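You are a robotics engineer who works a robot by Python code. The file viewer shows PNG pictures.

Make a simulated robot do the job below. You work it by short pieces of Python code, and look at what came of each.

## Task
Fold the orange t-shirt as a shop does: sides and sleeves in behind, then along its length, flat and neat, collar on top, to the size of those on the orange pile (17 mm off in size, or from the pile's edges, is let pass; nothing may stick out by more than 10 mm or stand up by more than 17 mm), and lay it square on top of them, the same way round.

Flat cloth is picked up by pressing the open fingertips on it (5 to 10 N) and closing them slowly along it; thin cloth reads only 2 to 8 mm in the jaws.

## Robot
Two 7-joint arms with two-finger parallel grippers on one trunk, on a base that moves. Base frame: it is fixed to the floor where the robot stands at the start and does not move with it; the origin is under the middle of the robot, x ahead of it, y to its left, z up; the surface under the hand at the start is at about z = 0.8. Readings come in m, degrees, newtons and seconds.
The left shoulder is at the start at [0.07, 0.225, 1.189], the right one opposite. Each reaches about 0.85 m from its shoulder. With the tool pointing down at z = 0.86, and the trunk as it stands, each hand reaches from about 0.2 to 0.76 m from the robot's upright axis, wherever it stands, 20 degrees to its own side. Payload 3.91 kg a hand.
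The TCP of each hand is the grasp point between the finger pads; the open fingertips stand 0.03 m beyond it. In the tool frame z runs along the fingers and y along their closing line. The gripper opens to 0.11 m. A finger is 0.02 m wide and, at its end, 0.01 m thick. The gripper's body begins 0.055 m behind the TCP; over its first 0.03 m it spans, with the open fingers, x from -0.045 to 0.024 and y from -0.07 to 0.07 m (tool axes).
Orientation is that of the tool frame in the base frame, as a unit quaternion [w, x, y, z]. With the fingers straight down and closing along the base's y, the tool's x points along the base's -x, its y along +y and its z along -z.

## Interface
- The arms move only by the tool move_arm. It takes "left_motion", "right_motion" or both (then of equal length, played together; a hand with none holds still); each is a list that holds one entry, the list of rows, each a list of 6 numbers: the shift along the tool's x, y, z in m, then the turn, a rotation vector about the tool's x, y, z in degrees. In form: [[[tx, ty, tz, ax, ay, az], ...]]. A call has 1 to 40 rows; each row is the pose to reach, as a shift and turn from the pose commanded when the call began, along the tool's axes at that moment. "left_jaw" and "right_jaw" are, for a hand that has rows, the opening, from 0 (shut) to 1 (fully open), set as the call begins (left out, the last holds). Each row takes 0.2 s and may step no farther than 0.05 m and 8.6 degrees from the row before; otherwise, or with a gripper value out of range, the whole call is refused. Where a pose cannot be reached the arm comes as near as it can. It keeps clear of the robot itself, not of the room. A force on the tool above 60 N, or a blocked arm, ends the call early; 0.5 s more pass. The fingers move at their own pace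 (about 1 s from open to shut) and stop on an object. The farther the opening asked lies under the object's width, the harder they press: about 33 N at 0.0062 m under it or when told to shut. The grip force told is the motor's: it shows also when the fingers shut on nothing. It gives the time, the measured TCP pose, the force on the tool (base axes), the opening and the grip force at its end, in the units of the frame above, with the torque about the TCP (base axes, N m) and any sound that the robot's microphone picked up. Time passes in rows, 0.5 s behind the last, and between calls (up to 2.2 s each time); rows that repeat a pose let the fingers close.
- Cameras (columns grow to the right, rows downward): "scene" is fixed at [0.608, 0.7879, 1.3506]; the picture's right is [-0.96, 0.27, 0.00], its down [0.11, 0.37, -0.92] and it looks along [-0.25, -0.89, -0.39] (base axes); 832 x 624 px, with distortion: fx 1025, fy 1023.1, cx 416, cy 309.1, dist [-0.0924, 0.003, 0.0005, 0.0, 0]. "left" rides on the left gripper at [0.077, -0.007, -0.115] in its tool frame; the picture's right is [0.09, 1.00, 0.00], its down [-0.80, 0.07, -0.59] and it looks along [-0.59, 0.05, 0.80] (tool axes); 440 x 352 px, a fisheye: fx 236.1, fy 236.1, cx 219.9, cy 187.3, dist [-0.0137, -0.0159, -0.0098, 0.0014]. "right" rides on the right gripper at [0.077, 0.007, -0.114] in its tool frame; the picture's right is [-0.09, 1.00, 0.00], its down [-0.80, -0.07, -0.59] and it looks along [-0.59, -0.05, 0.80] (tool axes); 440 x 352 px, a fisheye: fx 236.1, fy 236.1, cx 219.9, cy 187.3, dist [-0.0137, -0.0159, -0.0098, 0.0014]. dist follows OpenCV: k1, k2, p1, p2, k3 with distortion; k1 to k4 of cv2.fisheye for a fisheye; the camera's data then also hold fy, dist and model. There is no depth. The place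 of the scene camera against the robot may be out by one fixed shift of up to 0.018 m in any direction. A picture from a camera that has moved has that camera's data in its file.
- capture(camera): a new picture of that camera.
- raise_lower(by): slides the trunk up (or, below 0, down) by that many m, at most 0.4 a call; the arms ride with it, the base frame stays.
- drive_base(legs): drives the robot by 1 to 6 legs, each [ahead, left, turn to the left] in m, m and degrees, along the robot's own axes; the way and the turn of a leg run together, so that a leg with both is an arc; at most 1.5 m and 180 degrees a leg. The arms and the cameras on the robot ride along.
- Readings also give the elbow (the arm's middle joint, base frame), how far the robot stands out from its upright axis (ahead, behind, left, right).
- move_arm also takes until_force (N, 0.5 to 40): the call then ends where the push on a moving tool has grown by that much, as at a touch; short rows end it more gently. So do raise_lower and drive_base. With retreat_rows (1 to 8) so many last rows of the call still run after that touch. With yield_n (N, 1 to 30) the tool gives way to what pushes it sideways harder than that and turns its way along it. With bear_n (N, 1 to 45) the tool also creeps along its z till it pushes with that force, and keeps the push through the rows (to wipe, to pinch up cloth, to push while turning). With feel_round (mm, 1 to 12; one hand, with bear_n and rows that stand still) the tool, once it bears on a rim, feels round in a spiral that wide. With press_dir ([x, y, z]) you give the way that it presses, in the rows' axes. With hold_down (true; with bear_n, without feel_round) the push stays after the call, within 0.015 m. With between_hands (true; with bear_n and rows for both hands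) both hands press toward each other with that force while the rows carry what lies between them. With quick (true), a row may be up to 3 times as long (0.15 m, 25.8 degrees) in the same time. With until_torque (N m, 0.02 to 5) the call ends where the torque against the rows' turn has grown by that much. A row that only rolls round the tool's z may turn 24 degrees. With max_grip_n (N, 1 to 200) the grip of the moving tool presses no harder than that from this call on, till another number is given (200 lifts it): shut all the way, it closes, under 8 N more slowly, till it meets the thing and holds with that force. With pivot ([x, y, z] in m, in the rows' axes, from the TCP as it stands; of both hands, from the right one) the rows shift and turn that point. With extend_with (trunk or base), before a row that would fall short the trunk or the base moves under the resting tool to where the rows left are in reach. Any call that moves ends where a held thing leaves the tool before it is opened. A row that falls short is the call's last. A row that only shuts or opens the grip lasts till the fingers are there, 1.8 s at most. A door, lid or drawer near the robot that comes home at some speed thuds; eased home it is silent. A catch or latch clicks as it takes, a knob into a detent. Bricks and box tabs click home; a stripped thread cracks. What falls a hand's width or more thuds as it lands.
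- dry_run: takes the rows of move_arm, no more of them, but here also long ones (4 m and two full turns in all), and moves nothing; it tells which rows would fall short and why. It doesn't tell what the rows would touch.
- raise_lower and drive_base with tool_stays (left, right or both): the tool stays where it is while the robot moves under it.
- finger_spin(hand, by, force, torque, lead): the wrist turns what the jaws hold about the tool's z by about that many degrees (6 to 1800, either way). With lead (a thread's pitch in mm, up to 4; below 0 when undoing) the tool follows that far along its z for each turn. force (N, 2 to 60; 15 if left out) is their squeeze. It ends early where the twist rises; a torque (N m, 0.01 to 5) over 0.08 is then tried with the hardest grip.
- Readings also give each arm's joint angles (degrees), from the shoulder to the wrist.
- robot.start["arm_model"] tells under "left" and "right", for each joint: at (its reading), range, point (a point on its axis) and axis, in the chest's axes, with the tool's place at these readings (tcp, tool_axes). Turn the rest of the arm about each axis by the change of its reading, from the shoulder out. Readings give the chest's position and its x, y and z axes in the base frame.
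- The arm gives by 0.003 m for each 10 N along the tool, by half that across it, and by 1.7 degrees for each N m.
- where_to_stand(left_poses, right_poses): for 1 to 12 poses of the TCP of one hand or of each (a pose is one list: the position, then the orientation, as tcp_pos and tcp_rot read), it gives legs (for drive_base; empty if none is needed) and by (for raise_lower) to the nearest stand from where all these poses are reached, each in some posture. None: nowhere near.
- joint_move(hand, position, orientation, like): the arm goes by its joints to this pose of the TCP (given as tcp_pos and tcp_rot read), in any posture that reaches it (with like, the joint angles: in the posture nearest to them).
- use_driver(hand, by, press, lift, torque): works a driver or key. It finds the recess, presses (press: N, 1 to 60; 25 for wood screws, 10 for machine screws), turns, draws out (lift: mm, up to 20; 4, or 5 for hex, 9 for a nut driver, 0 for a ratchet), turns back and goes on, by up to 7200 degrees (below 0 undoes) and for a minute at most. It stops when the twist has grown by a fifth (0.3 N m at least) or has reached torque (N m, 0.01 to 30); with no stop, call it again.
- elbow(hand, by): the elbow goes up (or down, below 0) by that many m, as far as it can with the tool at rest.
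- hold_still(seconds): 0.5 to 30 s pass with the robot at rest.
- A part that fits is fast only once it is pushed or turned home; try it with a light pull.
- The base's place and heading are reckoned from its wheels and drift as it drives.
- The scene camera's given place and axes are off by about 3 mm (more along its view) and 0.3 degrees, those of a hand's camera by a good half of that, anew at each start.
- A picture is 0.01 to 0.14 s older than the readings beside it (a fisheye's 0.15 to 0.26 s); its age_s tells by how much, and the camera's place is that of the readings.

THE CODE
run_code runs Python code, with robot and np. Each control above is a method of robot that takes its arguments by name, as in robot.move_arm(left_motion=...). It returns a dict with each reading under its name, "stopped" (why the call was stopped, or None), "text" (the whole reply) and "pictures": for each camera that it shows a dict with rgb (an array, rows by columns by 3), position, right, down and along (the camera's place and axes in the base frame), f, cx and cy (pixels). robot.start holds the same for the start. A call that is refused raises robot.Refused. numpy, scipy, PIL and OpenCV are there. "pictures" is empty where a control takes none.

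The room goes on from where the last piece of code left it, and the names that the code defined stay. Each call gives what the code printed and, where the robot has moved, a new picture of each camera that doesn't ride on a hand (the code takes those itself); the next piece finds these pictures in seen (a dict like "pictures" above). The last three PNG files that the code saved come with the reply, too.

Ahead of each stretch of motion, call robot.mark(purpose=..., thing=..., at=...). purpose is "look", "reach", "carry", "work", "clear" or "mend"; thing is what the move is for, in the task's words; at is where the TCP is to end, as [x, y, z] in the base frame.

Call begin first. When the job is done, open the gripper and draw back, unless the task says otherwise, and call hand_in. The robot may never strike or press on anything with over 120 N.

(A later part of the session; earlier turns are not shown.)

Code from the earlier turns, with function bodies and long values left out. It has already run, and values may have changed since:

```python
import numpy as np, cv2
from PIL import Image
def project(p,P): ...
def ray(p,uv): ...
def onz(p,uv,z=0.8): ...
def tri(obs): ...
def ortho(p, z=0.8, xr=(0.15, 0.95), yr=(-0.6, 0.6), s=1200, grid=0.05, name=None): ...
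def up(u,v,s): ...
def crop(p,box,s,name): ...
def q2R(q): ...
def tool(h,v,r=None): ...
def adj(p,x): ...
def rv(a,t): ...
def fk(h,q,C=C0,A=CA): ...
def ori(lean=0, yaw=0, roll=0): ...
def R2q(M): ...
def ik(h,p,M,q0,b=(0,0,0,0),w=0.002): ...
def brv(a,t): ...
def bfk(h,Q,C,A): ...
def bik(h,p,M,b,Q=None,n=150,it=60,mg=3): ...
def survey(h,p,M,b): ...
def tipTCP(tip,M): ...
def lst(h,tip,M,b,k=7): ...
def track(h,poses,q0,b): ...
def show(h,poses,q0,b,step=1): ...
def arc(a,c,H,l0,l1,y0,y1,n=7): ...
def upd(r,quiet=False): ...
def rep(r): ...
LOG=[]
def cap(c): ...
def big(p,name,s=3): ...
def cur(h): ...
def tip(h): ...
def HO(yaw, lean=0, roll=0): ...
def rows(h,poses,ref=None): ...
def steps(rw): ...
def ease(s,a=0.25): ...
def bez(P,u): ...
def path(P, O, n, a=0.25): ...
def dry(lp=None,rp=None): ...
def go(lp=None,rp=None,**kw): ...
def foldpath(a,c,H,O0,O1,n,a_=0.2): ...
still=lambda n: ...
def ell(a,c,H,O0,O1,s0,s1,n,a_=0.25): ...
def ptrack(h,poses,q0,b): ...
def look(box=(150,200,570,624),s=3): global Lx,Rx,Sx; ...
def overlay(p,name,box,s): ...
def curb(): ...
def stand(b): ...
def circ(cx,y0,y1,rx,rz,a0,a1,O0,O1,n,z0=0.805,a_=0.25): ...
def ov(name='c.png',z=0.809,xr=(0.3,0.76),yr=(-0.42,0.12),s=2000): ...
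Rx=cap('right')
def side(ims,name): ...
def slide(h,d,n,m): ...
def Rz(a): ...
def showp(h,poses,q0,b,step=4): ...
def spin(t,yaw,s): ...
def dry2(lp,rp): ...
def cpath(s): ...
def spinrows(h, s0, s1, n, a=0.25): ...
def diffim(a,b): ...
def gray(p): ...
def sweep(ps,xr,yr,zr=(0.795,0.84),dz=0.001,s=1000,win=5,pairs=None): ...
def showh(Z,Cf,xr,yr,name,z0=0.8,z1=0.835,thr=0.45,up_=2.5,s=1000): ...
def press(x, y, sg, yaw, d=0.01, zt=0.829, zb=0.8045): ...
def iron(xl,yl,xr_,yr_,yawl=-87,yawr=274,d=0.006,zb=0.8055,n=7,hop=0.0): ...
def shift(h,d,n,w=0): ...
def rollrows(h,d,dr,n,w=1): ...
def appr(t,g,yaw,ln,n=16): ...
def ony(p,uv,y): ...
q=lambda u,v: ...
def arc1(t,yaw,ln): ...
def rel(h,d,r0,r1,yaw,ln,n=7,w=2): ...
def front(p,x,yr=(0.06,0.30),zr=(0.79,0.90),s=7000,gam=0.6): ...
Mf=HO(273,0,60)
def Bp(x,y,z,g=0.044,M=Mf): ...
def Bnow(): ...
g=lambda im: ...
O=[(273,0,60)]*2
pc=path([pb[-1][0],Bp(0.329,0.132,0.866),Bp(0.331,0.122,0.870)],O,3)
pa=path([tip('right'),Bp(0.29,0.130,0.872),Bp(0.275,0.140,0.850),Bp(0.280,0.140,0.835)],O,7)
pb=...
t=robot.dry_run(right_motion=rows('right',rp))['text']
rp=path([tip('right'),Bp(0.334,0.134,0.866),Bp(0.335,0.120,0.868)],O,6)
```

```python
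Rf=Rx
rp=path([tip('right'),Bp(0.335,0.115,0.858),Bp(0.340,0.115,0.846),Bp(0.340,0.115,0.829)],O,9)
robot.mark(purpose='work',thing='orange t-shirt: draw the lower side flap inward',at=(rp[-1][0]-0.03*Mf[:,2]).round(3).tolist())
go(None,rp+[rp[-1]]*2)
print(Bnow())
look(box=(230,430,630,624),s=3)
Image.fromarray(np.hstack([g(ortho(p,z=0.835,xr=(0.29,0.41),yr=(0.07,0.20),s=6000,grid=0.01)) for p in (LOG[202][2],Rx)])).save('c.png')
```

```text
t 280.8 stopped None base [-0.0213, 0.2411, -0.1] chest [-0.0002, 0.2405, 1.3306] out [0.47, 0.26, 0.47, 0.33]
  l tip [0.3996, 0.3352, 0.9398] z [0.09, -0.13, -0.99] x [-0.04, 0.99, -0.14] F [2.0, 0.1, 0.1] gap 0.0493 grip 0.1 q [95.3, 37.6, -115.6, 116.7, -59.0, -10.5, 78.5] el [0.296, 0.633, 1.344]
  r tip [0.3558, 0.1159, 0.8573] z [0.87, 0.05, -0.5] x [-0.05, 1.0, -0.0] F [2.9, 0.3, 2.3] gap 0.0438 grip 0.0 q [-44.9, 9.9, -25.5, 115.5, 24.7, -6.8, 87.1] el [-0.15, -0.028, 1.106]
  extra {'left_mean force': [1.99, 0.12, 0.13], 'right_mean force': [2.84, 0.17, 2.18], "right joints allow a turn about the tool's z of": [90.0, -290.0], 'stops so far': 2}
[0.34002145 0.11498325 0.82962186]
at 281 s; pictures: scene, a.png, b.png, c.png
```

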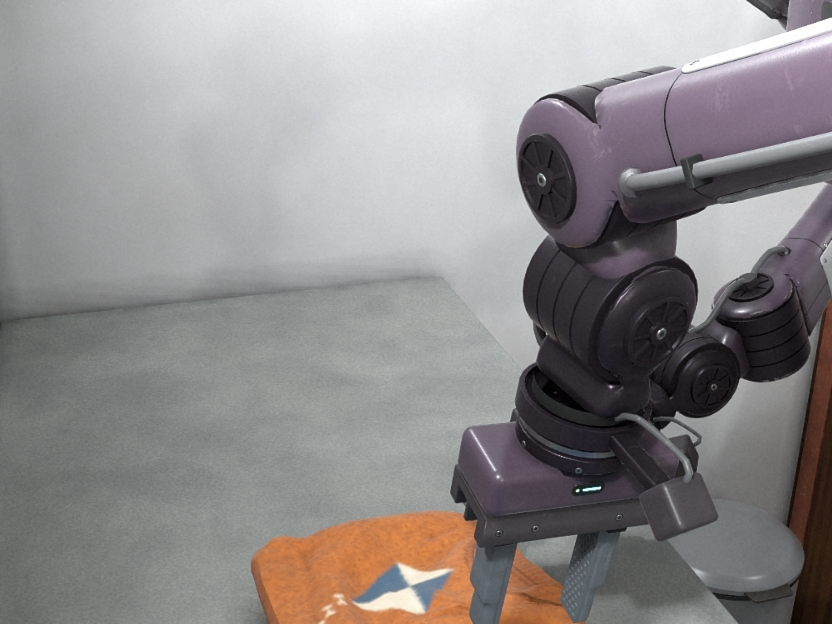

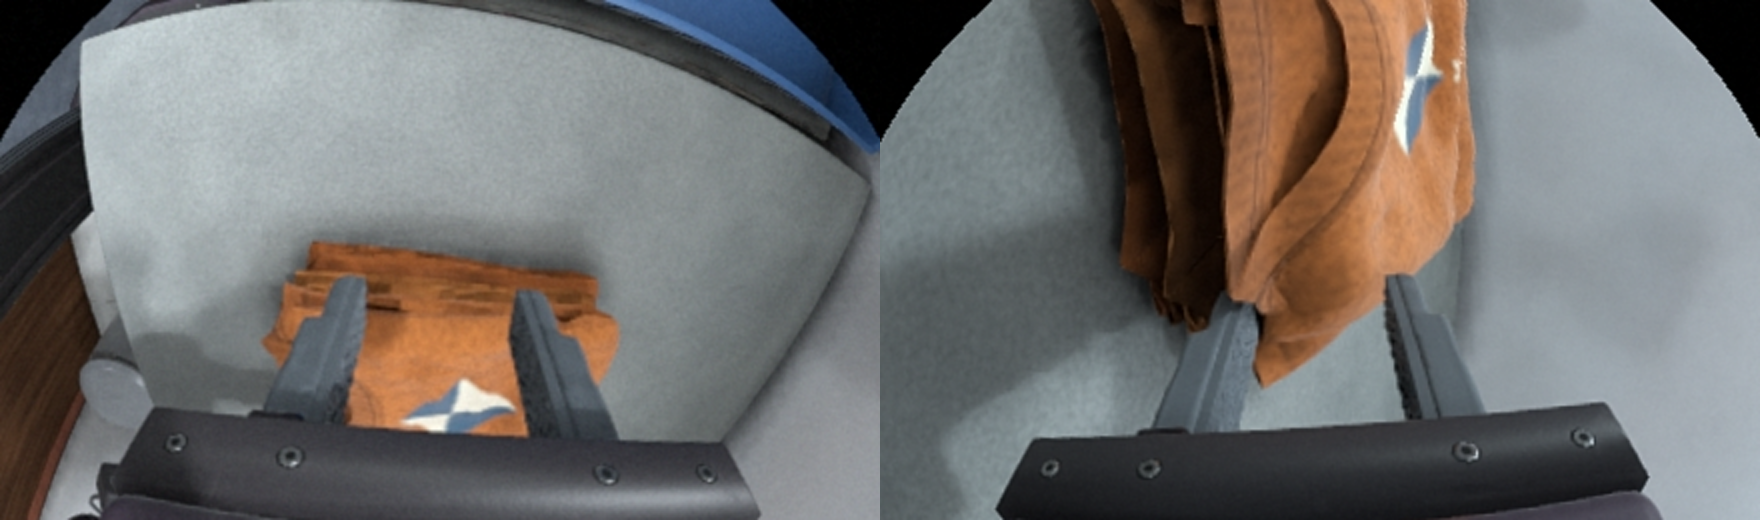

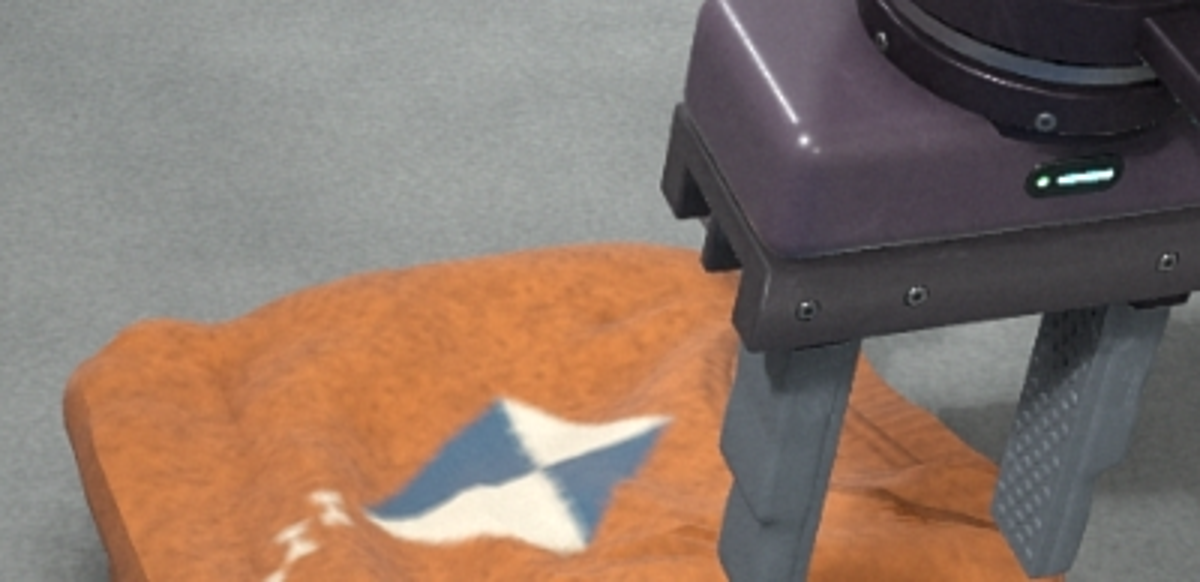

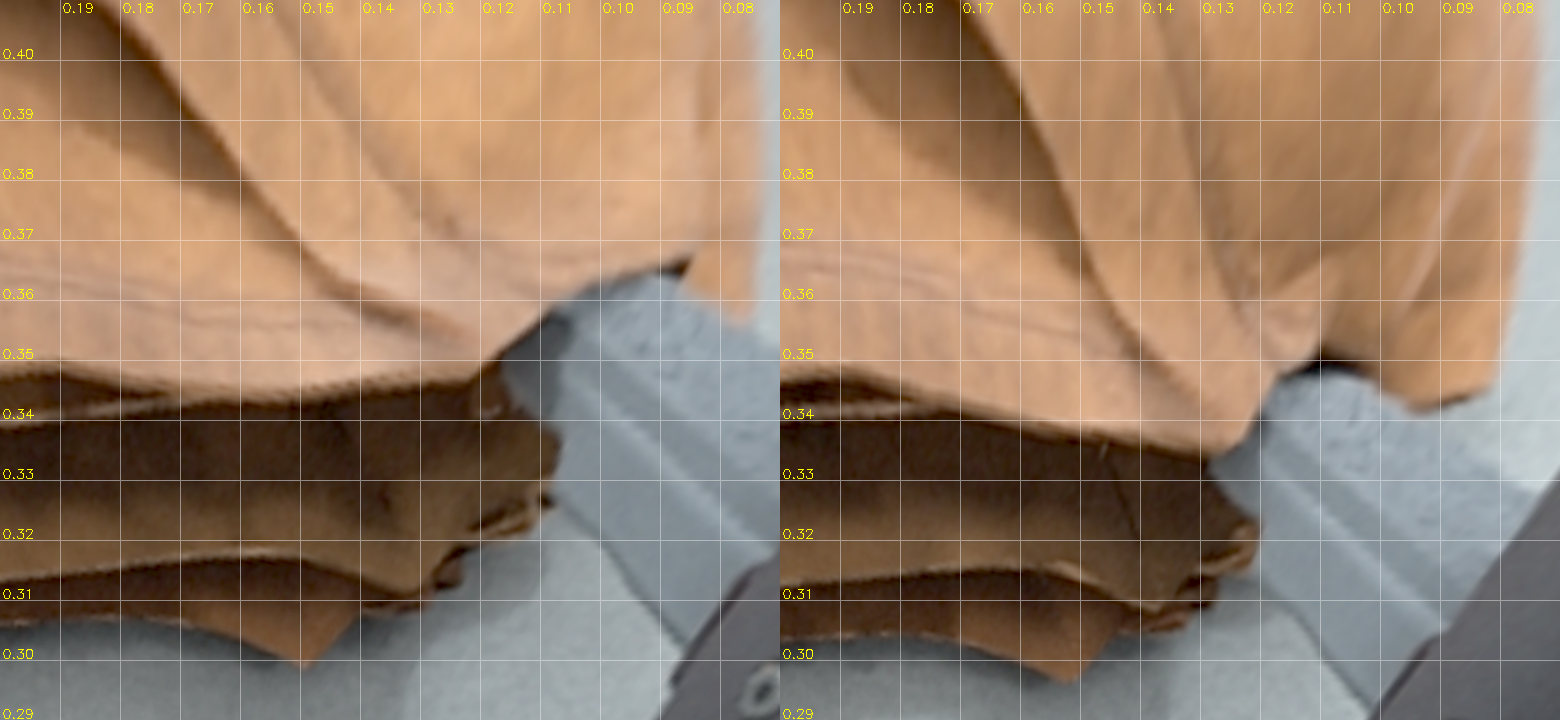

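```python
Image.fromarray(np.hstack([g(cv2.resize(p['rgb'][115:205,140:245],None,fx=8,fy=8,interpolation=cv2.INTER_CUBIC)) for p in (Rf,Rx)])).save('b.png')
```

```text
at 281 s; pictures: b.png
```

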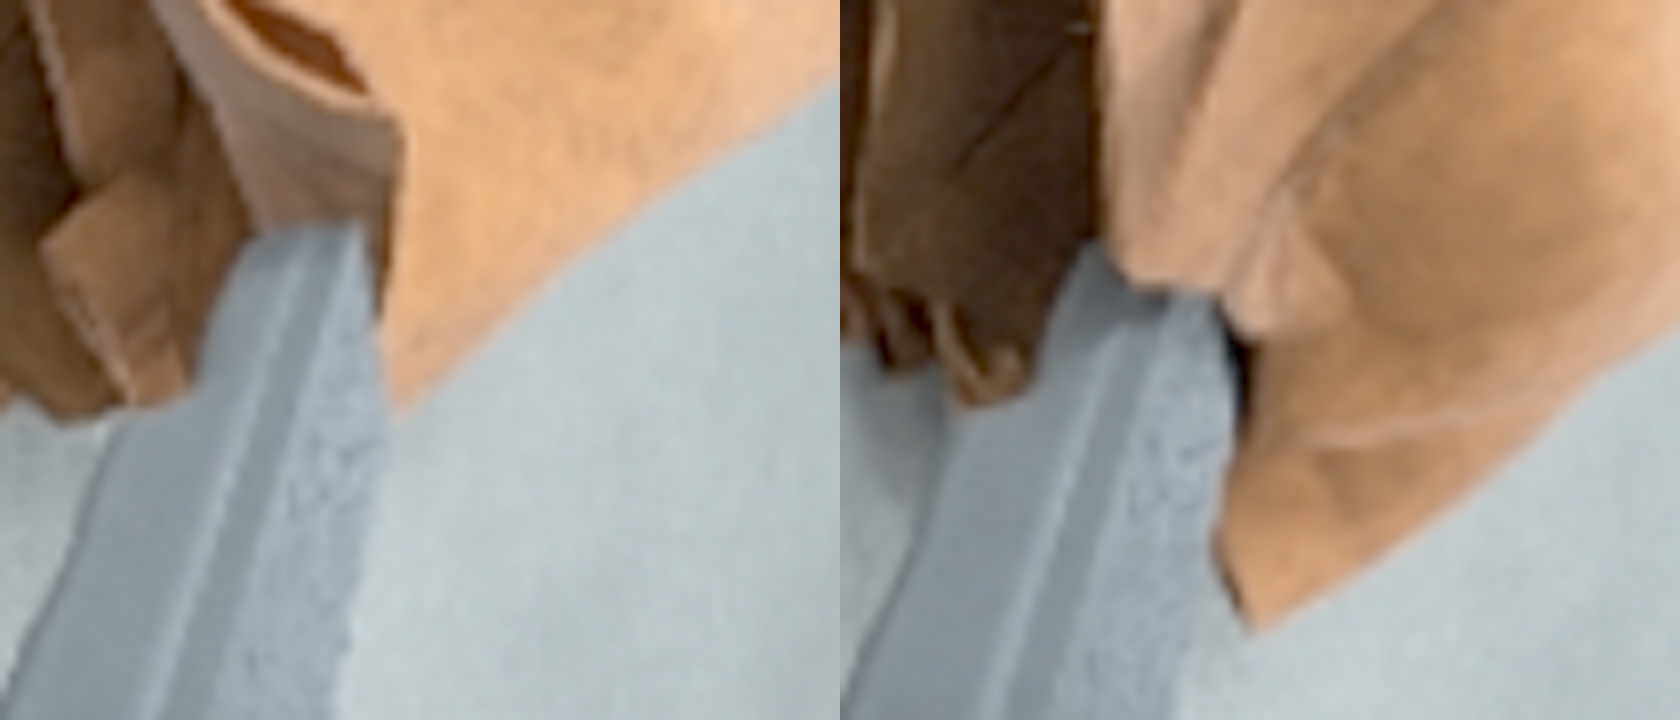

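```python
Rp=Rx
rp=path([tip('right'),Bp(0.3415,0.130,0.829)],O,6)
robot.mark(purpose='work',thing='orange t-shirt: draw the lower side flap inward',at=(rp[-1][0]-0.03*Mf[:,2]).round(3).tolist())
go(None,rp+[rp[-1]])
print(Bnow())
look(box=(230,430,630,624),s=3)
Image.fromarray(np.hstack([g(ortho(p,z=0.842,xr=(0.29,0.41),yr=(0.07,0.20),s=6000,grid=0.01)) for p in (Rp,Rx)])).save('c.png')
```

```text
t 282.3 stopped None base [-0.0213, 0.2411, -0.1] chest [-0.0002, 0.2405, 1.3306] out [0.47, 0.26, 0.47, 0.32]
  l tip [0.3996, 0.3352, 0.9398] z [0.09, -0.13, -0.99] x [-0.04, 0.99, -0.14] F [2.1, 0.1, 0.1] gap 0.0493 grip 0.1 q [95.3, 37.6, -115.6, 116.7, -59.0, -10.5, 78.5] el [0.296, 0.633, 1.344]
  r tip [0.3576, 0.1305, 0.8572] z [0.86, 0.04, -0.5] x [-0.05, 1.0, 0.0] F [3.0, -2.3, -0.1] gap 0.0438 grip 0.0 q [-43.9, 7.9, -27.2, 114.8, 25.9, -7.5, 85.1] el [-0.148, -0.017, 1.102]
  extra {"right joints allow a turn about the tool's z of": [80.0, -290.0], 'stops so far': 2}
[0.34148766 0.12970754 0.82962033]
at 282 s; pictures: scene, a.png, b.png, c.png
```

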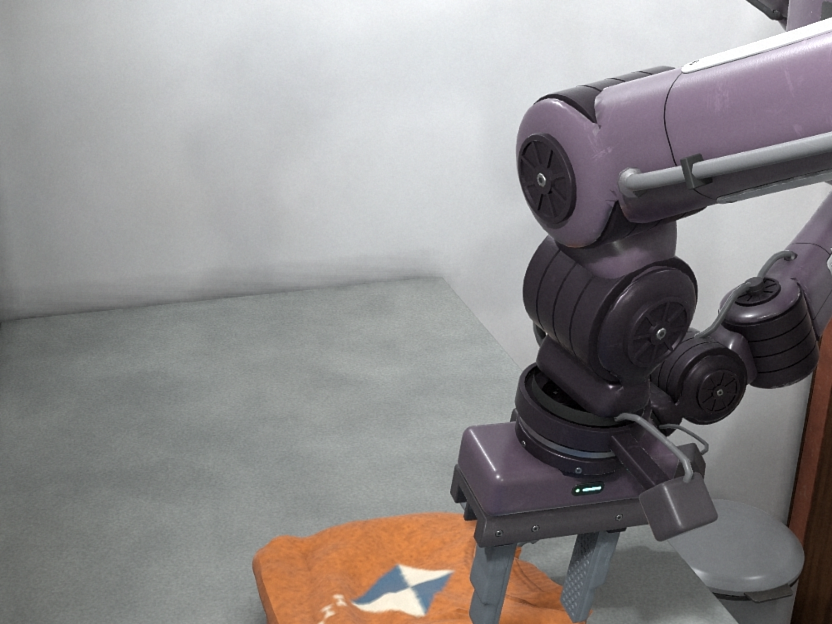

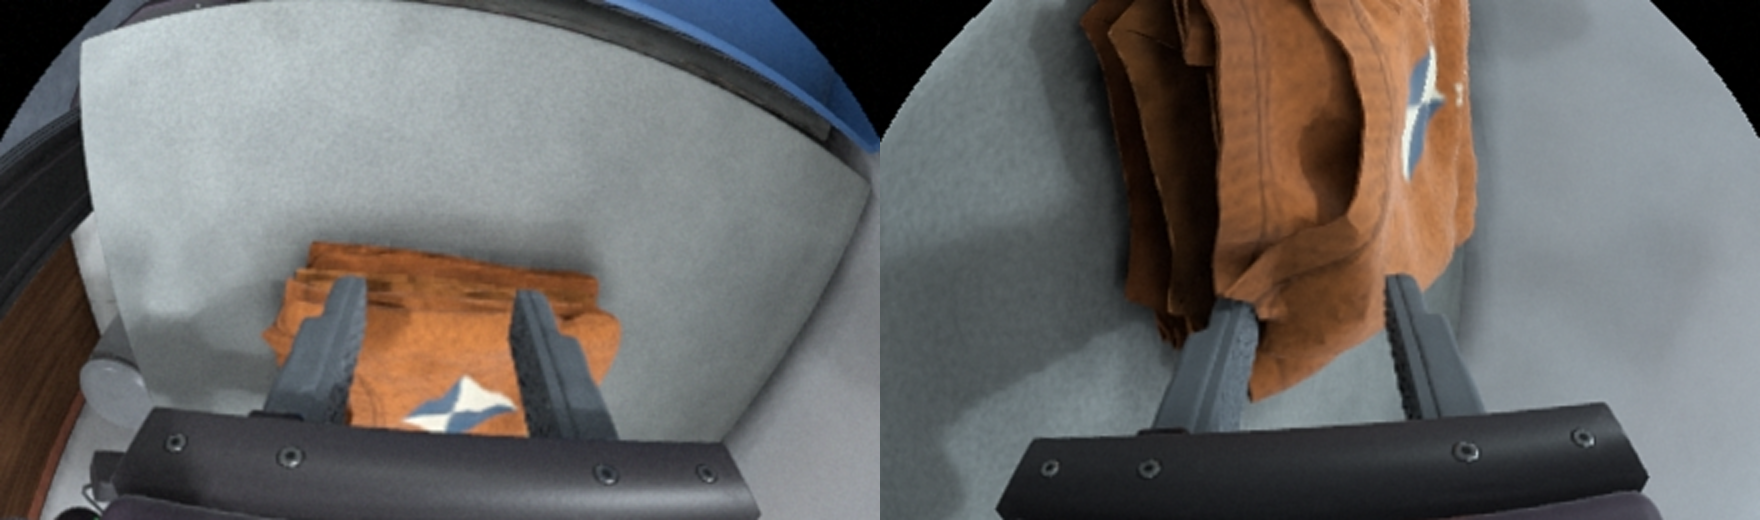

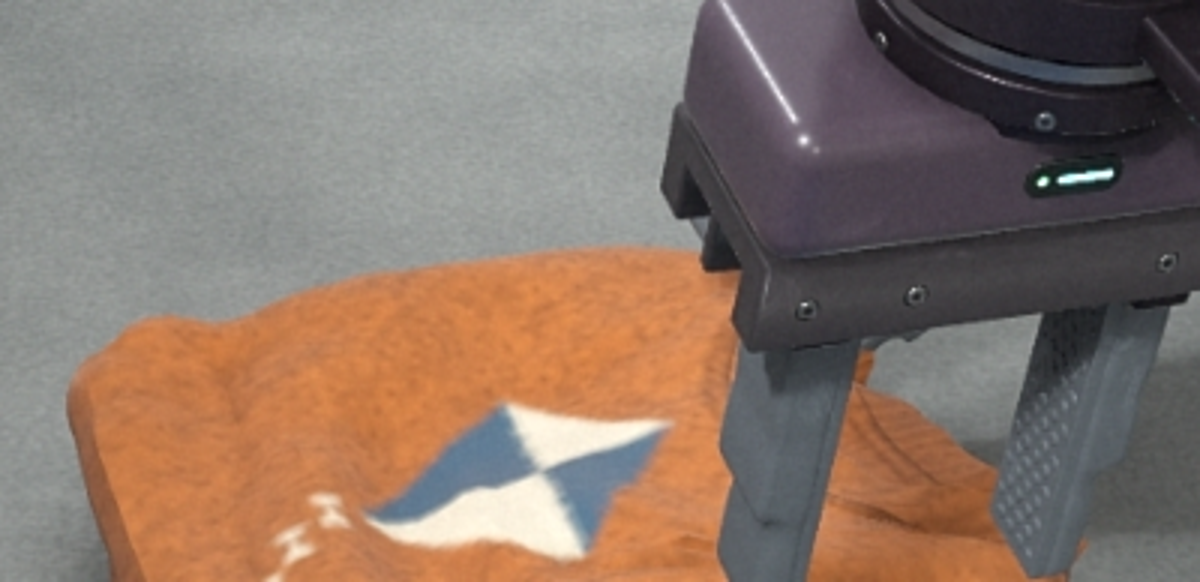

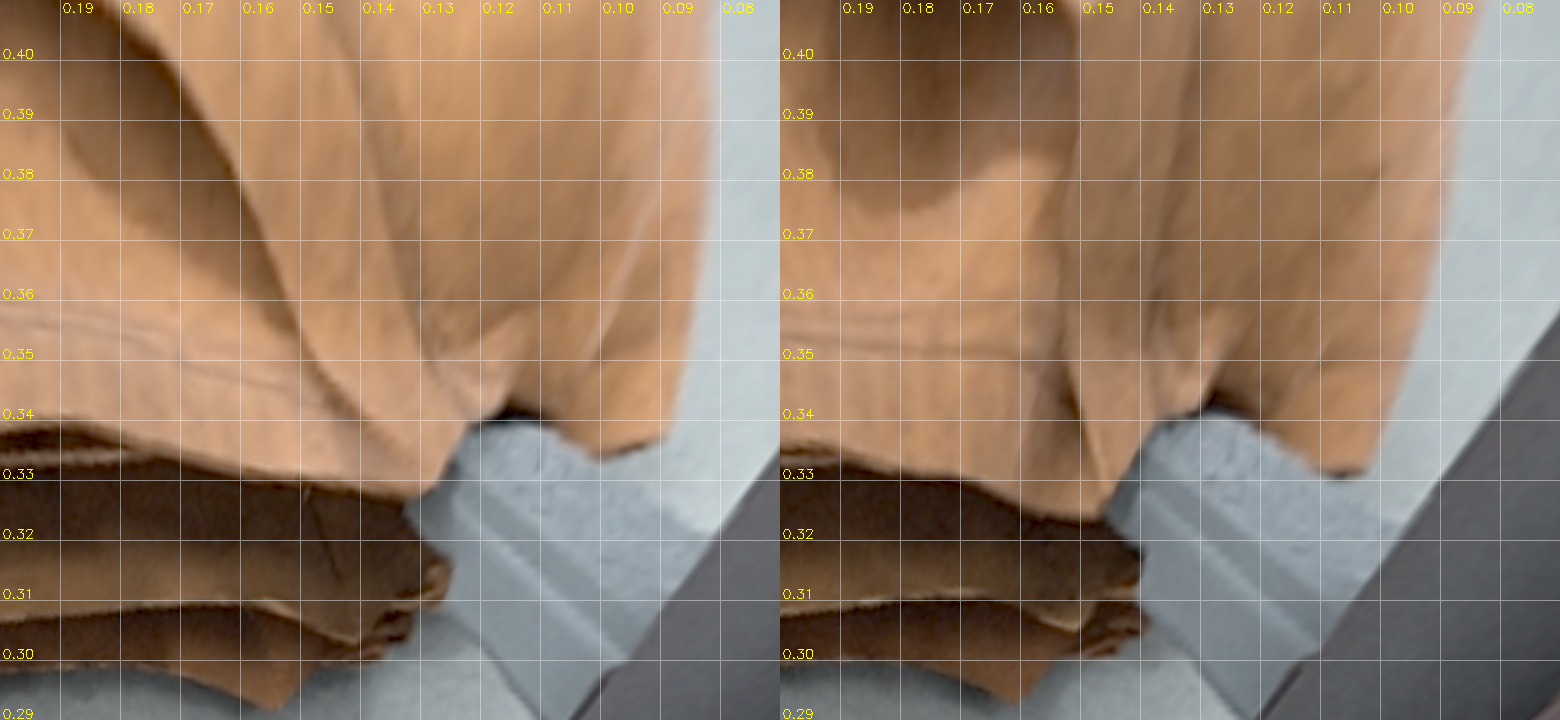

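```python
p1=path([tip('right'),Bp(0.340,0.114,0.829)],O,5)
p2=path([p1[-1][0],Bp(0.339,0.114,0.85),Bp(0.333,0.118,0.862),Bp(0.330,0.140,0.862),Bp(0.329,0.158,0.861)],O,10)
rp=p1+p2
robot.mark(purpose='mend',thing='orange t-shirt (undo the drag)',at=(rp[-1][0]-0.03*Mf[:,2]).round(3).tolist())
go(None,rp)
print(Bnow())
look(box=(230,430,630,624),s=3)
Image.fromarray(np.hstack([g(ortho(p,z=0.848,xr=(0.29,0.41),yr=(0.07,0.20),s=6000,grid=0.01)) for p in (Rf,Rx)])).save('c.png')
```

```text
t 285.7 stopped None base [-0.0213, 0.2411, -0.1] chest [-0.0002, 0.2408, 1.3305] out [0.47, 0.26, 0.47, 0.32]
  l tip [0.3996, 0.3354, 0.9398] z [0.09, -0.13, -0.99] x [-0.04, 0.99, -0.14] F [2.0, 0.1, 0.1] gap 0.0493 grip 0.1 q [95.3, 37.6, -115.6, 116.7, -59.0, -10.4, 78.5] el [0.296, 0.633, 1.343]
  r tip [0.3451, 0.159, 0.8878] z [0.87, 0.05, -0.5] x [-0.05, 1.0, 0.01] F [0.6, -0.8, -2.8] gap 0.0438 grip 0.0 q [-46.6, 5.9, -32.7, 119.1, 30.1, -7.1, 79.2] el [-0.159, -0.005, 1.111]
  extra {"right joints allow a turn about the tool's z of": [80.0, -270.0], 'stops so far': 2}
[0.32931408 0.1583913  0.8601247 ]
at 286 s; pictures: scene, a.png, b.png, c.png
```

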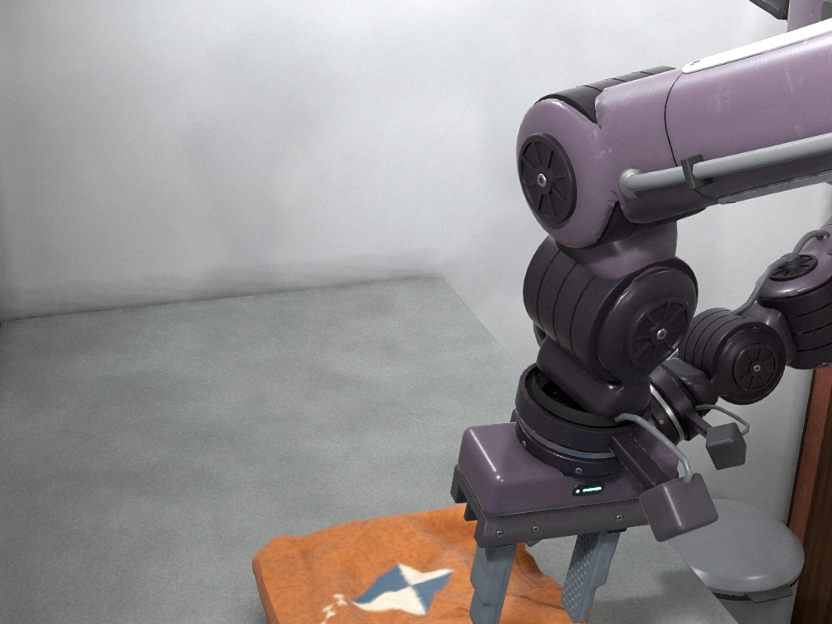

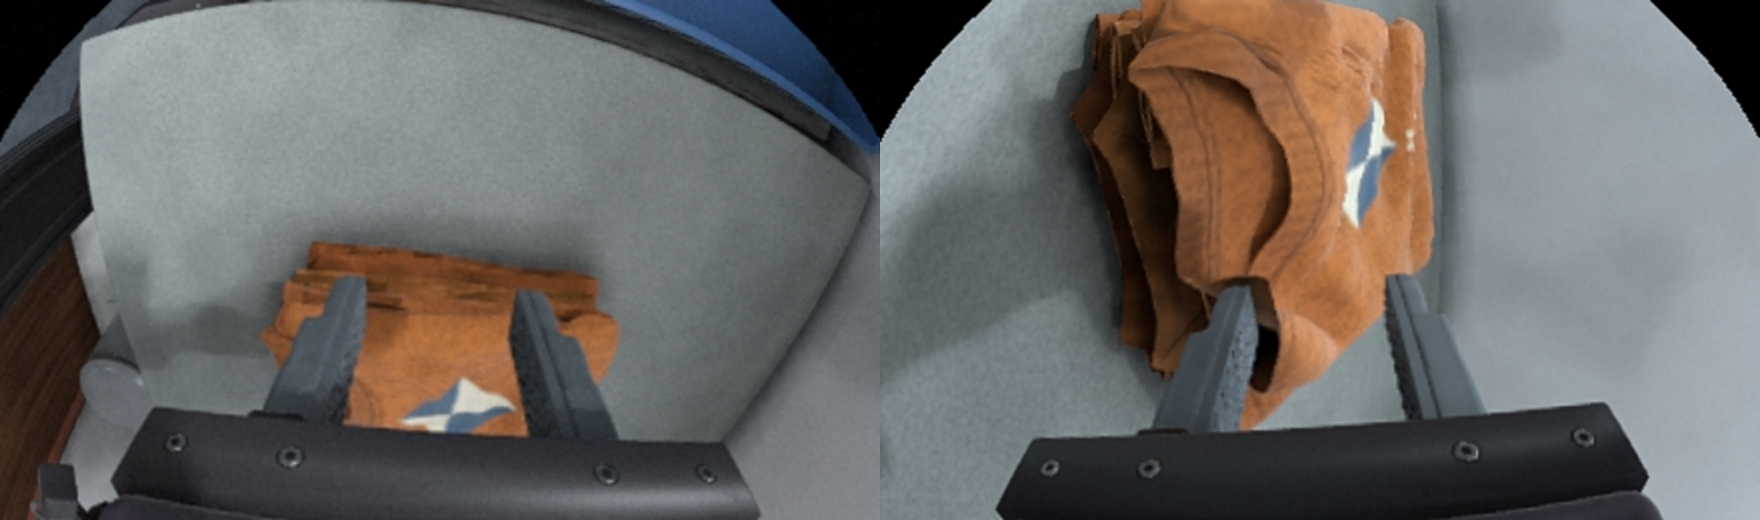

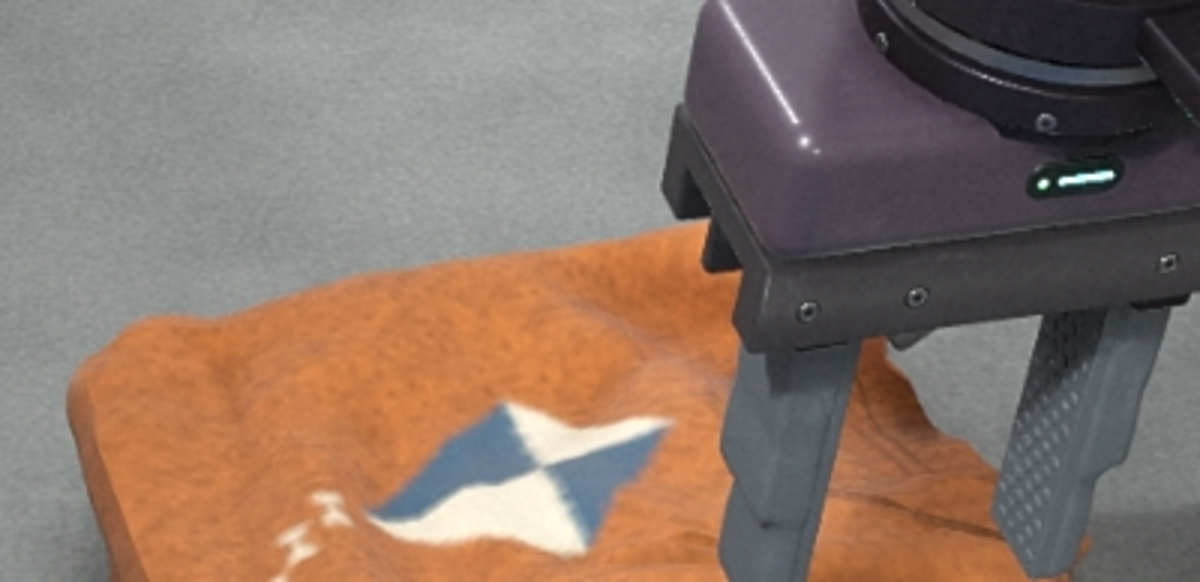

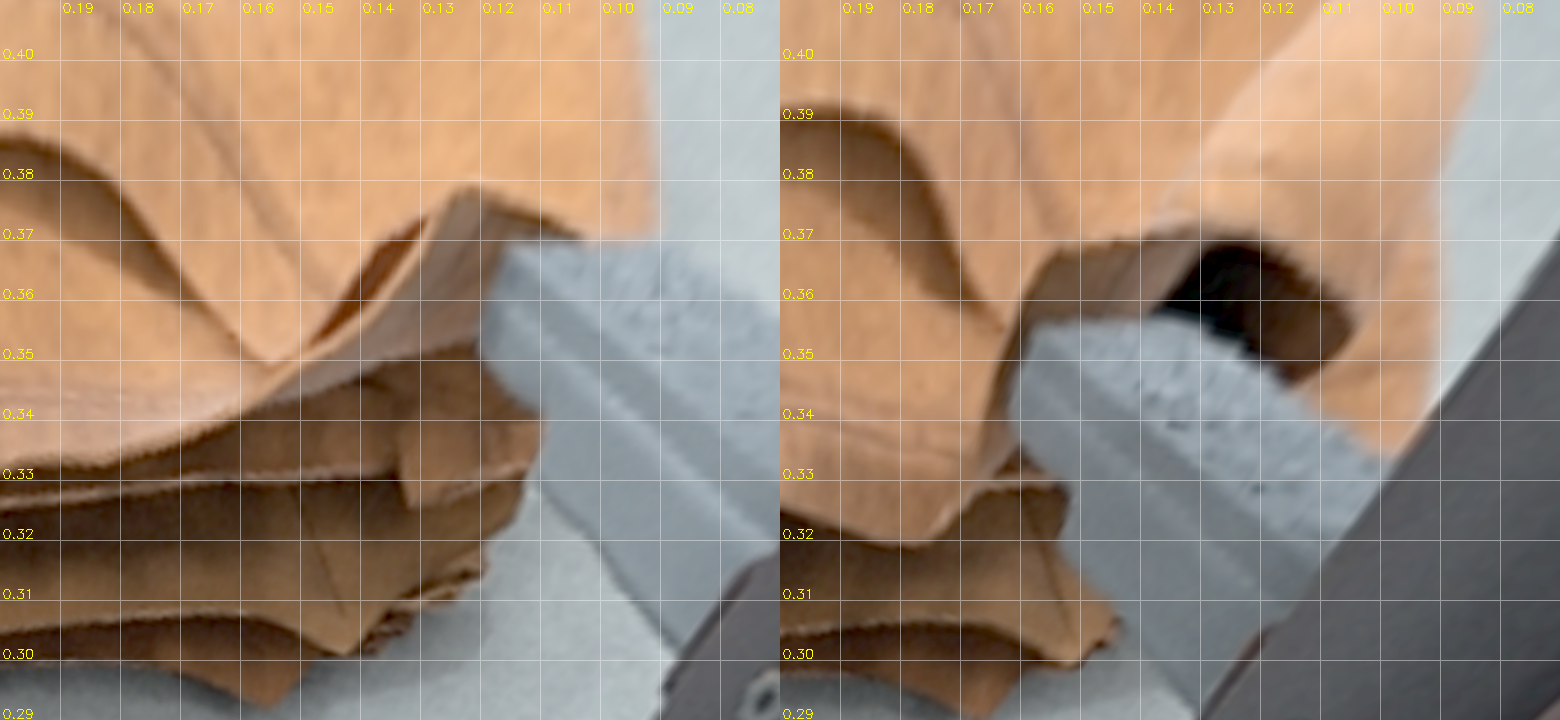

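```python
Rp=Rx
p1=path([tip('right'),Bp(0.329,0.128,0.862),Bp(0.326,0.126,0.856),Bp(0.315,0.126,0.845),Bp(0.283,0.130,0.842)],O,13)
rp=p1
robot.mark(purpose='mend',thing='orange t-shirt (lay the collar back)',at=(rp[-1][0]-0.03*Mf[:,2]).round(3).tolist())
go(None,rp)
print(Bnow())
look(box=(230,430,630,624),s=3)
Image.fromarray(np.hstack([g(ortho(p,z=0.848,xr=(0.29,0.41),yr=(0.07,0.20),s=6000,grid=0.01)) for p in (LOG[190][2],Rx)])).save('c.png')
```

```text
t 289.3 stopped None base [-0.0213, 0.2411, -0.1] chest [-0.0004, 0.2406, 1.3305] out [0.47, 0.26, 0.47, 0.34]
  l tip [0.3996, 0.3352, 0.9398] z [0.09, -0.13, -0.99] x [-0.04, 0.99, -0.14] F [2.0, 0.1, 0.2] gap 0.0493 grip 0.0 q [95.3, 37.6, -115.6, 116.6, -59.0, -10.4, 78.5] el [0.296, 0.633, 1.343]
  r tip [0.2995, 0.1307, 0.8703] z [0.87, 0.04, -0.5] x [-0.05, 1.0, -0.0] F [3.6, 0.3, -0.8] gap 0.0438 grip 0.1 q [-54.0, 10.8, -29.9, 119.4, 28.8, -0.5, 84.0] el [-0.183, -0.031, 1.141]
  extra {"right joints allow a turn about the tool's z of": [100.0, -280.0], 'stops so far': 2}
[0.28359027 0.12977897 0.84268952]
at 289 s; pictures: scene, a.png, b.png, c.png
```

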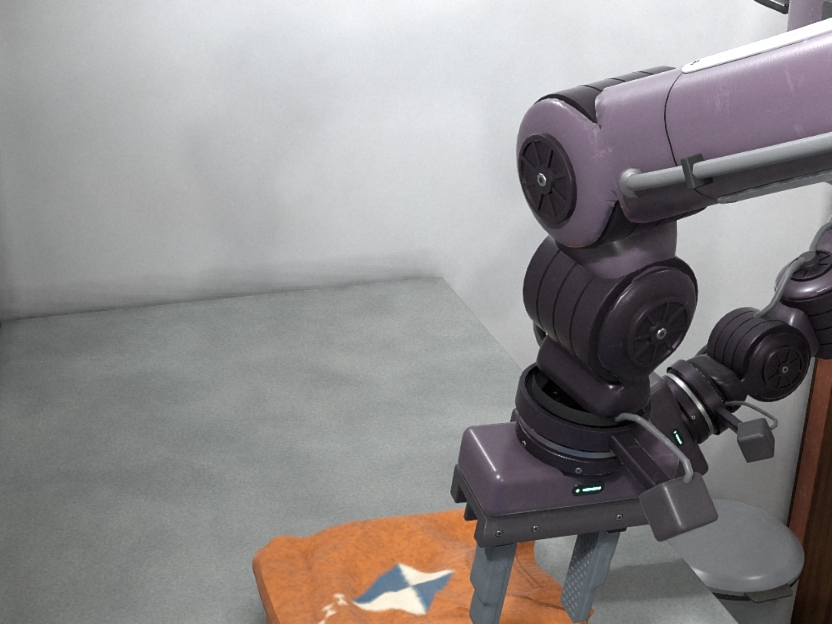

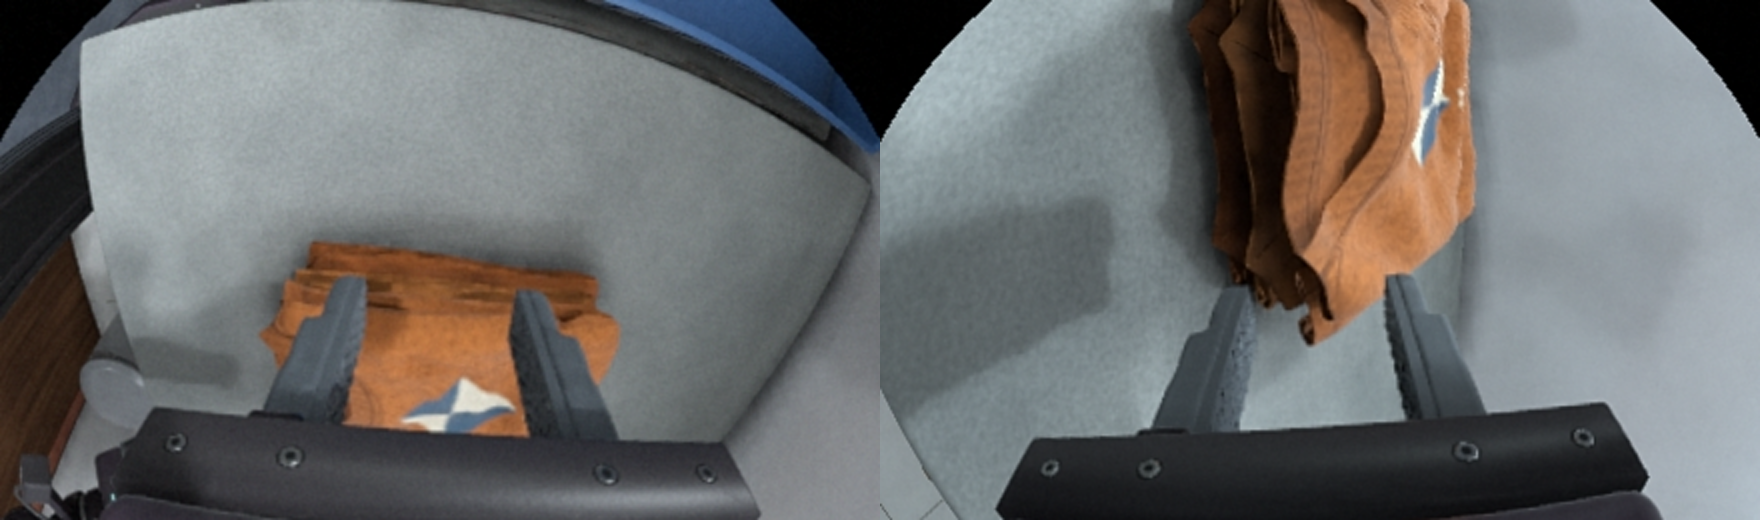

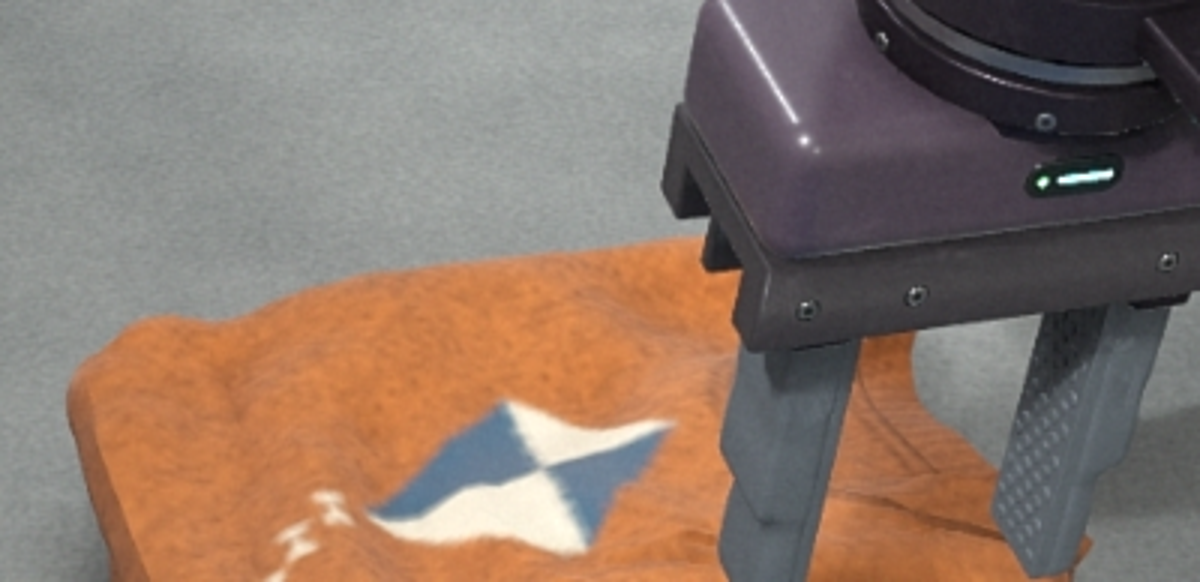

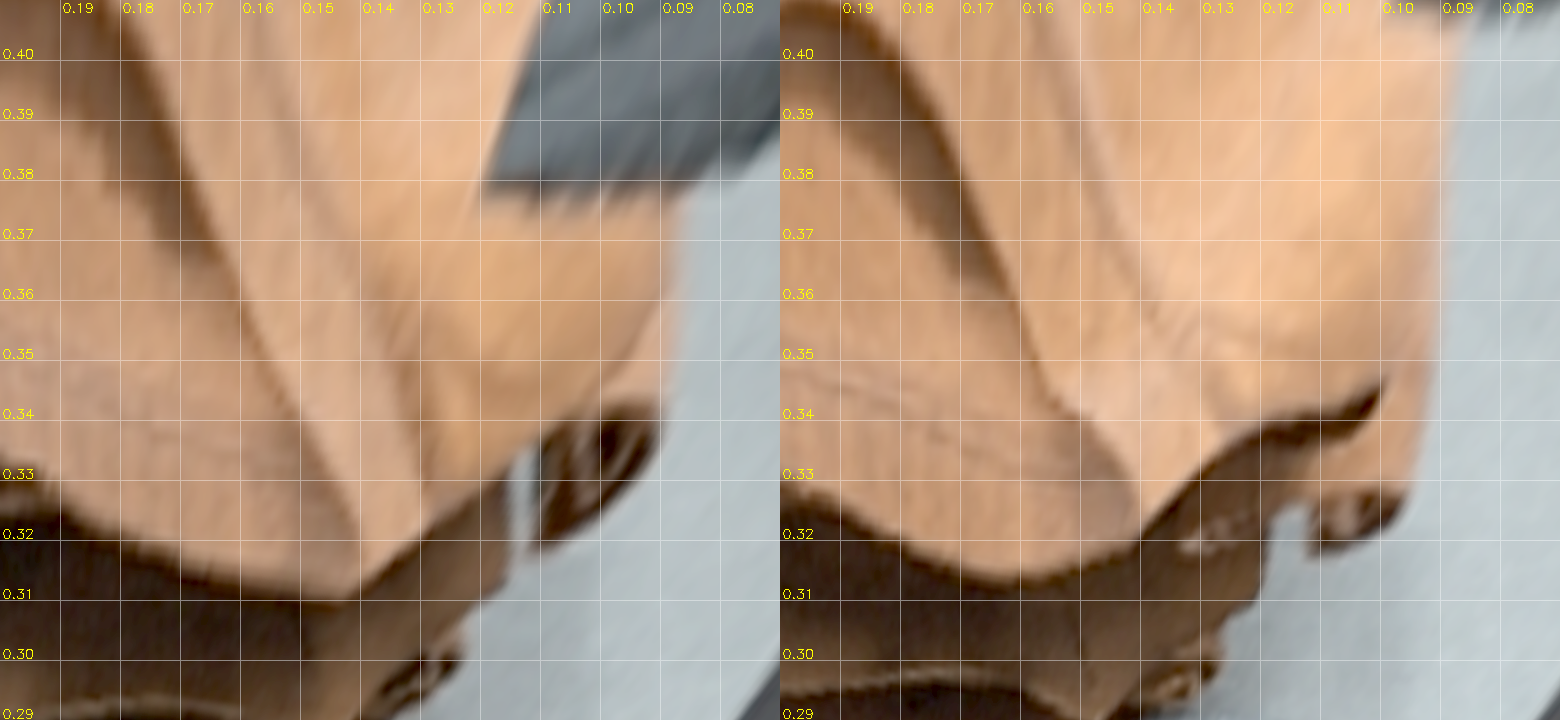

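```python
Ra=Rx
def zoom(p,box,s=12,gam=0.45):
    x0,y0,x1,y1=box
    im=cv2.resize(p['rgb'][y0:y1,x0:x1],None,fx=s,fy=s,interpolation=cv2.INTER_CUBIC)
    im=np.clip((im/255.)**gam*280,0,255).astype(np.uint8)
    for u in range((x0//10+1)*10,x1,10):
        c=int((u-x0+0.5)*s);cv2.line(im,(c,0),(c,10),(255,255,0),1);cv2.putText(im,str(u),(c-12,24),0,0.45,(255,255,0),1)
    for v in range((y0//10+1)*10,y1,10):
        c=int((v-y0+0.5)*s);cv2.line(im,(0,c),(10,c),(255,255,0),1);cv2.putText(im,str(v),(12,c+4),0,0.45,(255,255,0),1)
    return im
Image.fromarray(zoom(Ra,(160,85,250,180))).save('a.png')
Image.fromarray(zoom(Rf,(110,85,200,180))).save('b.png')
print(Ra['position'],Rf['position'])
```

```text
[0.1741 0.202  0.9482] [0.2249 0.1928 0.9723]
at 289 s; pictures: a.png, b.png
```

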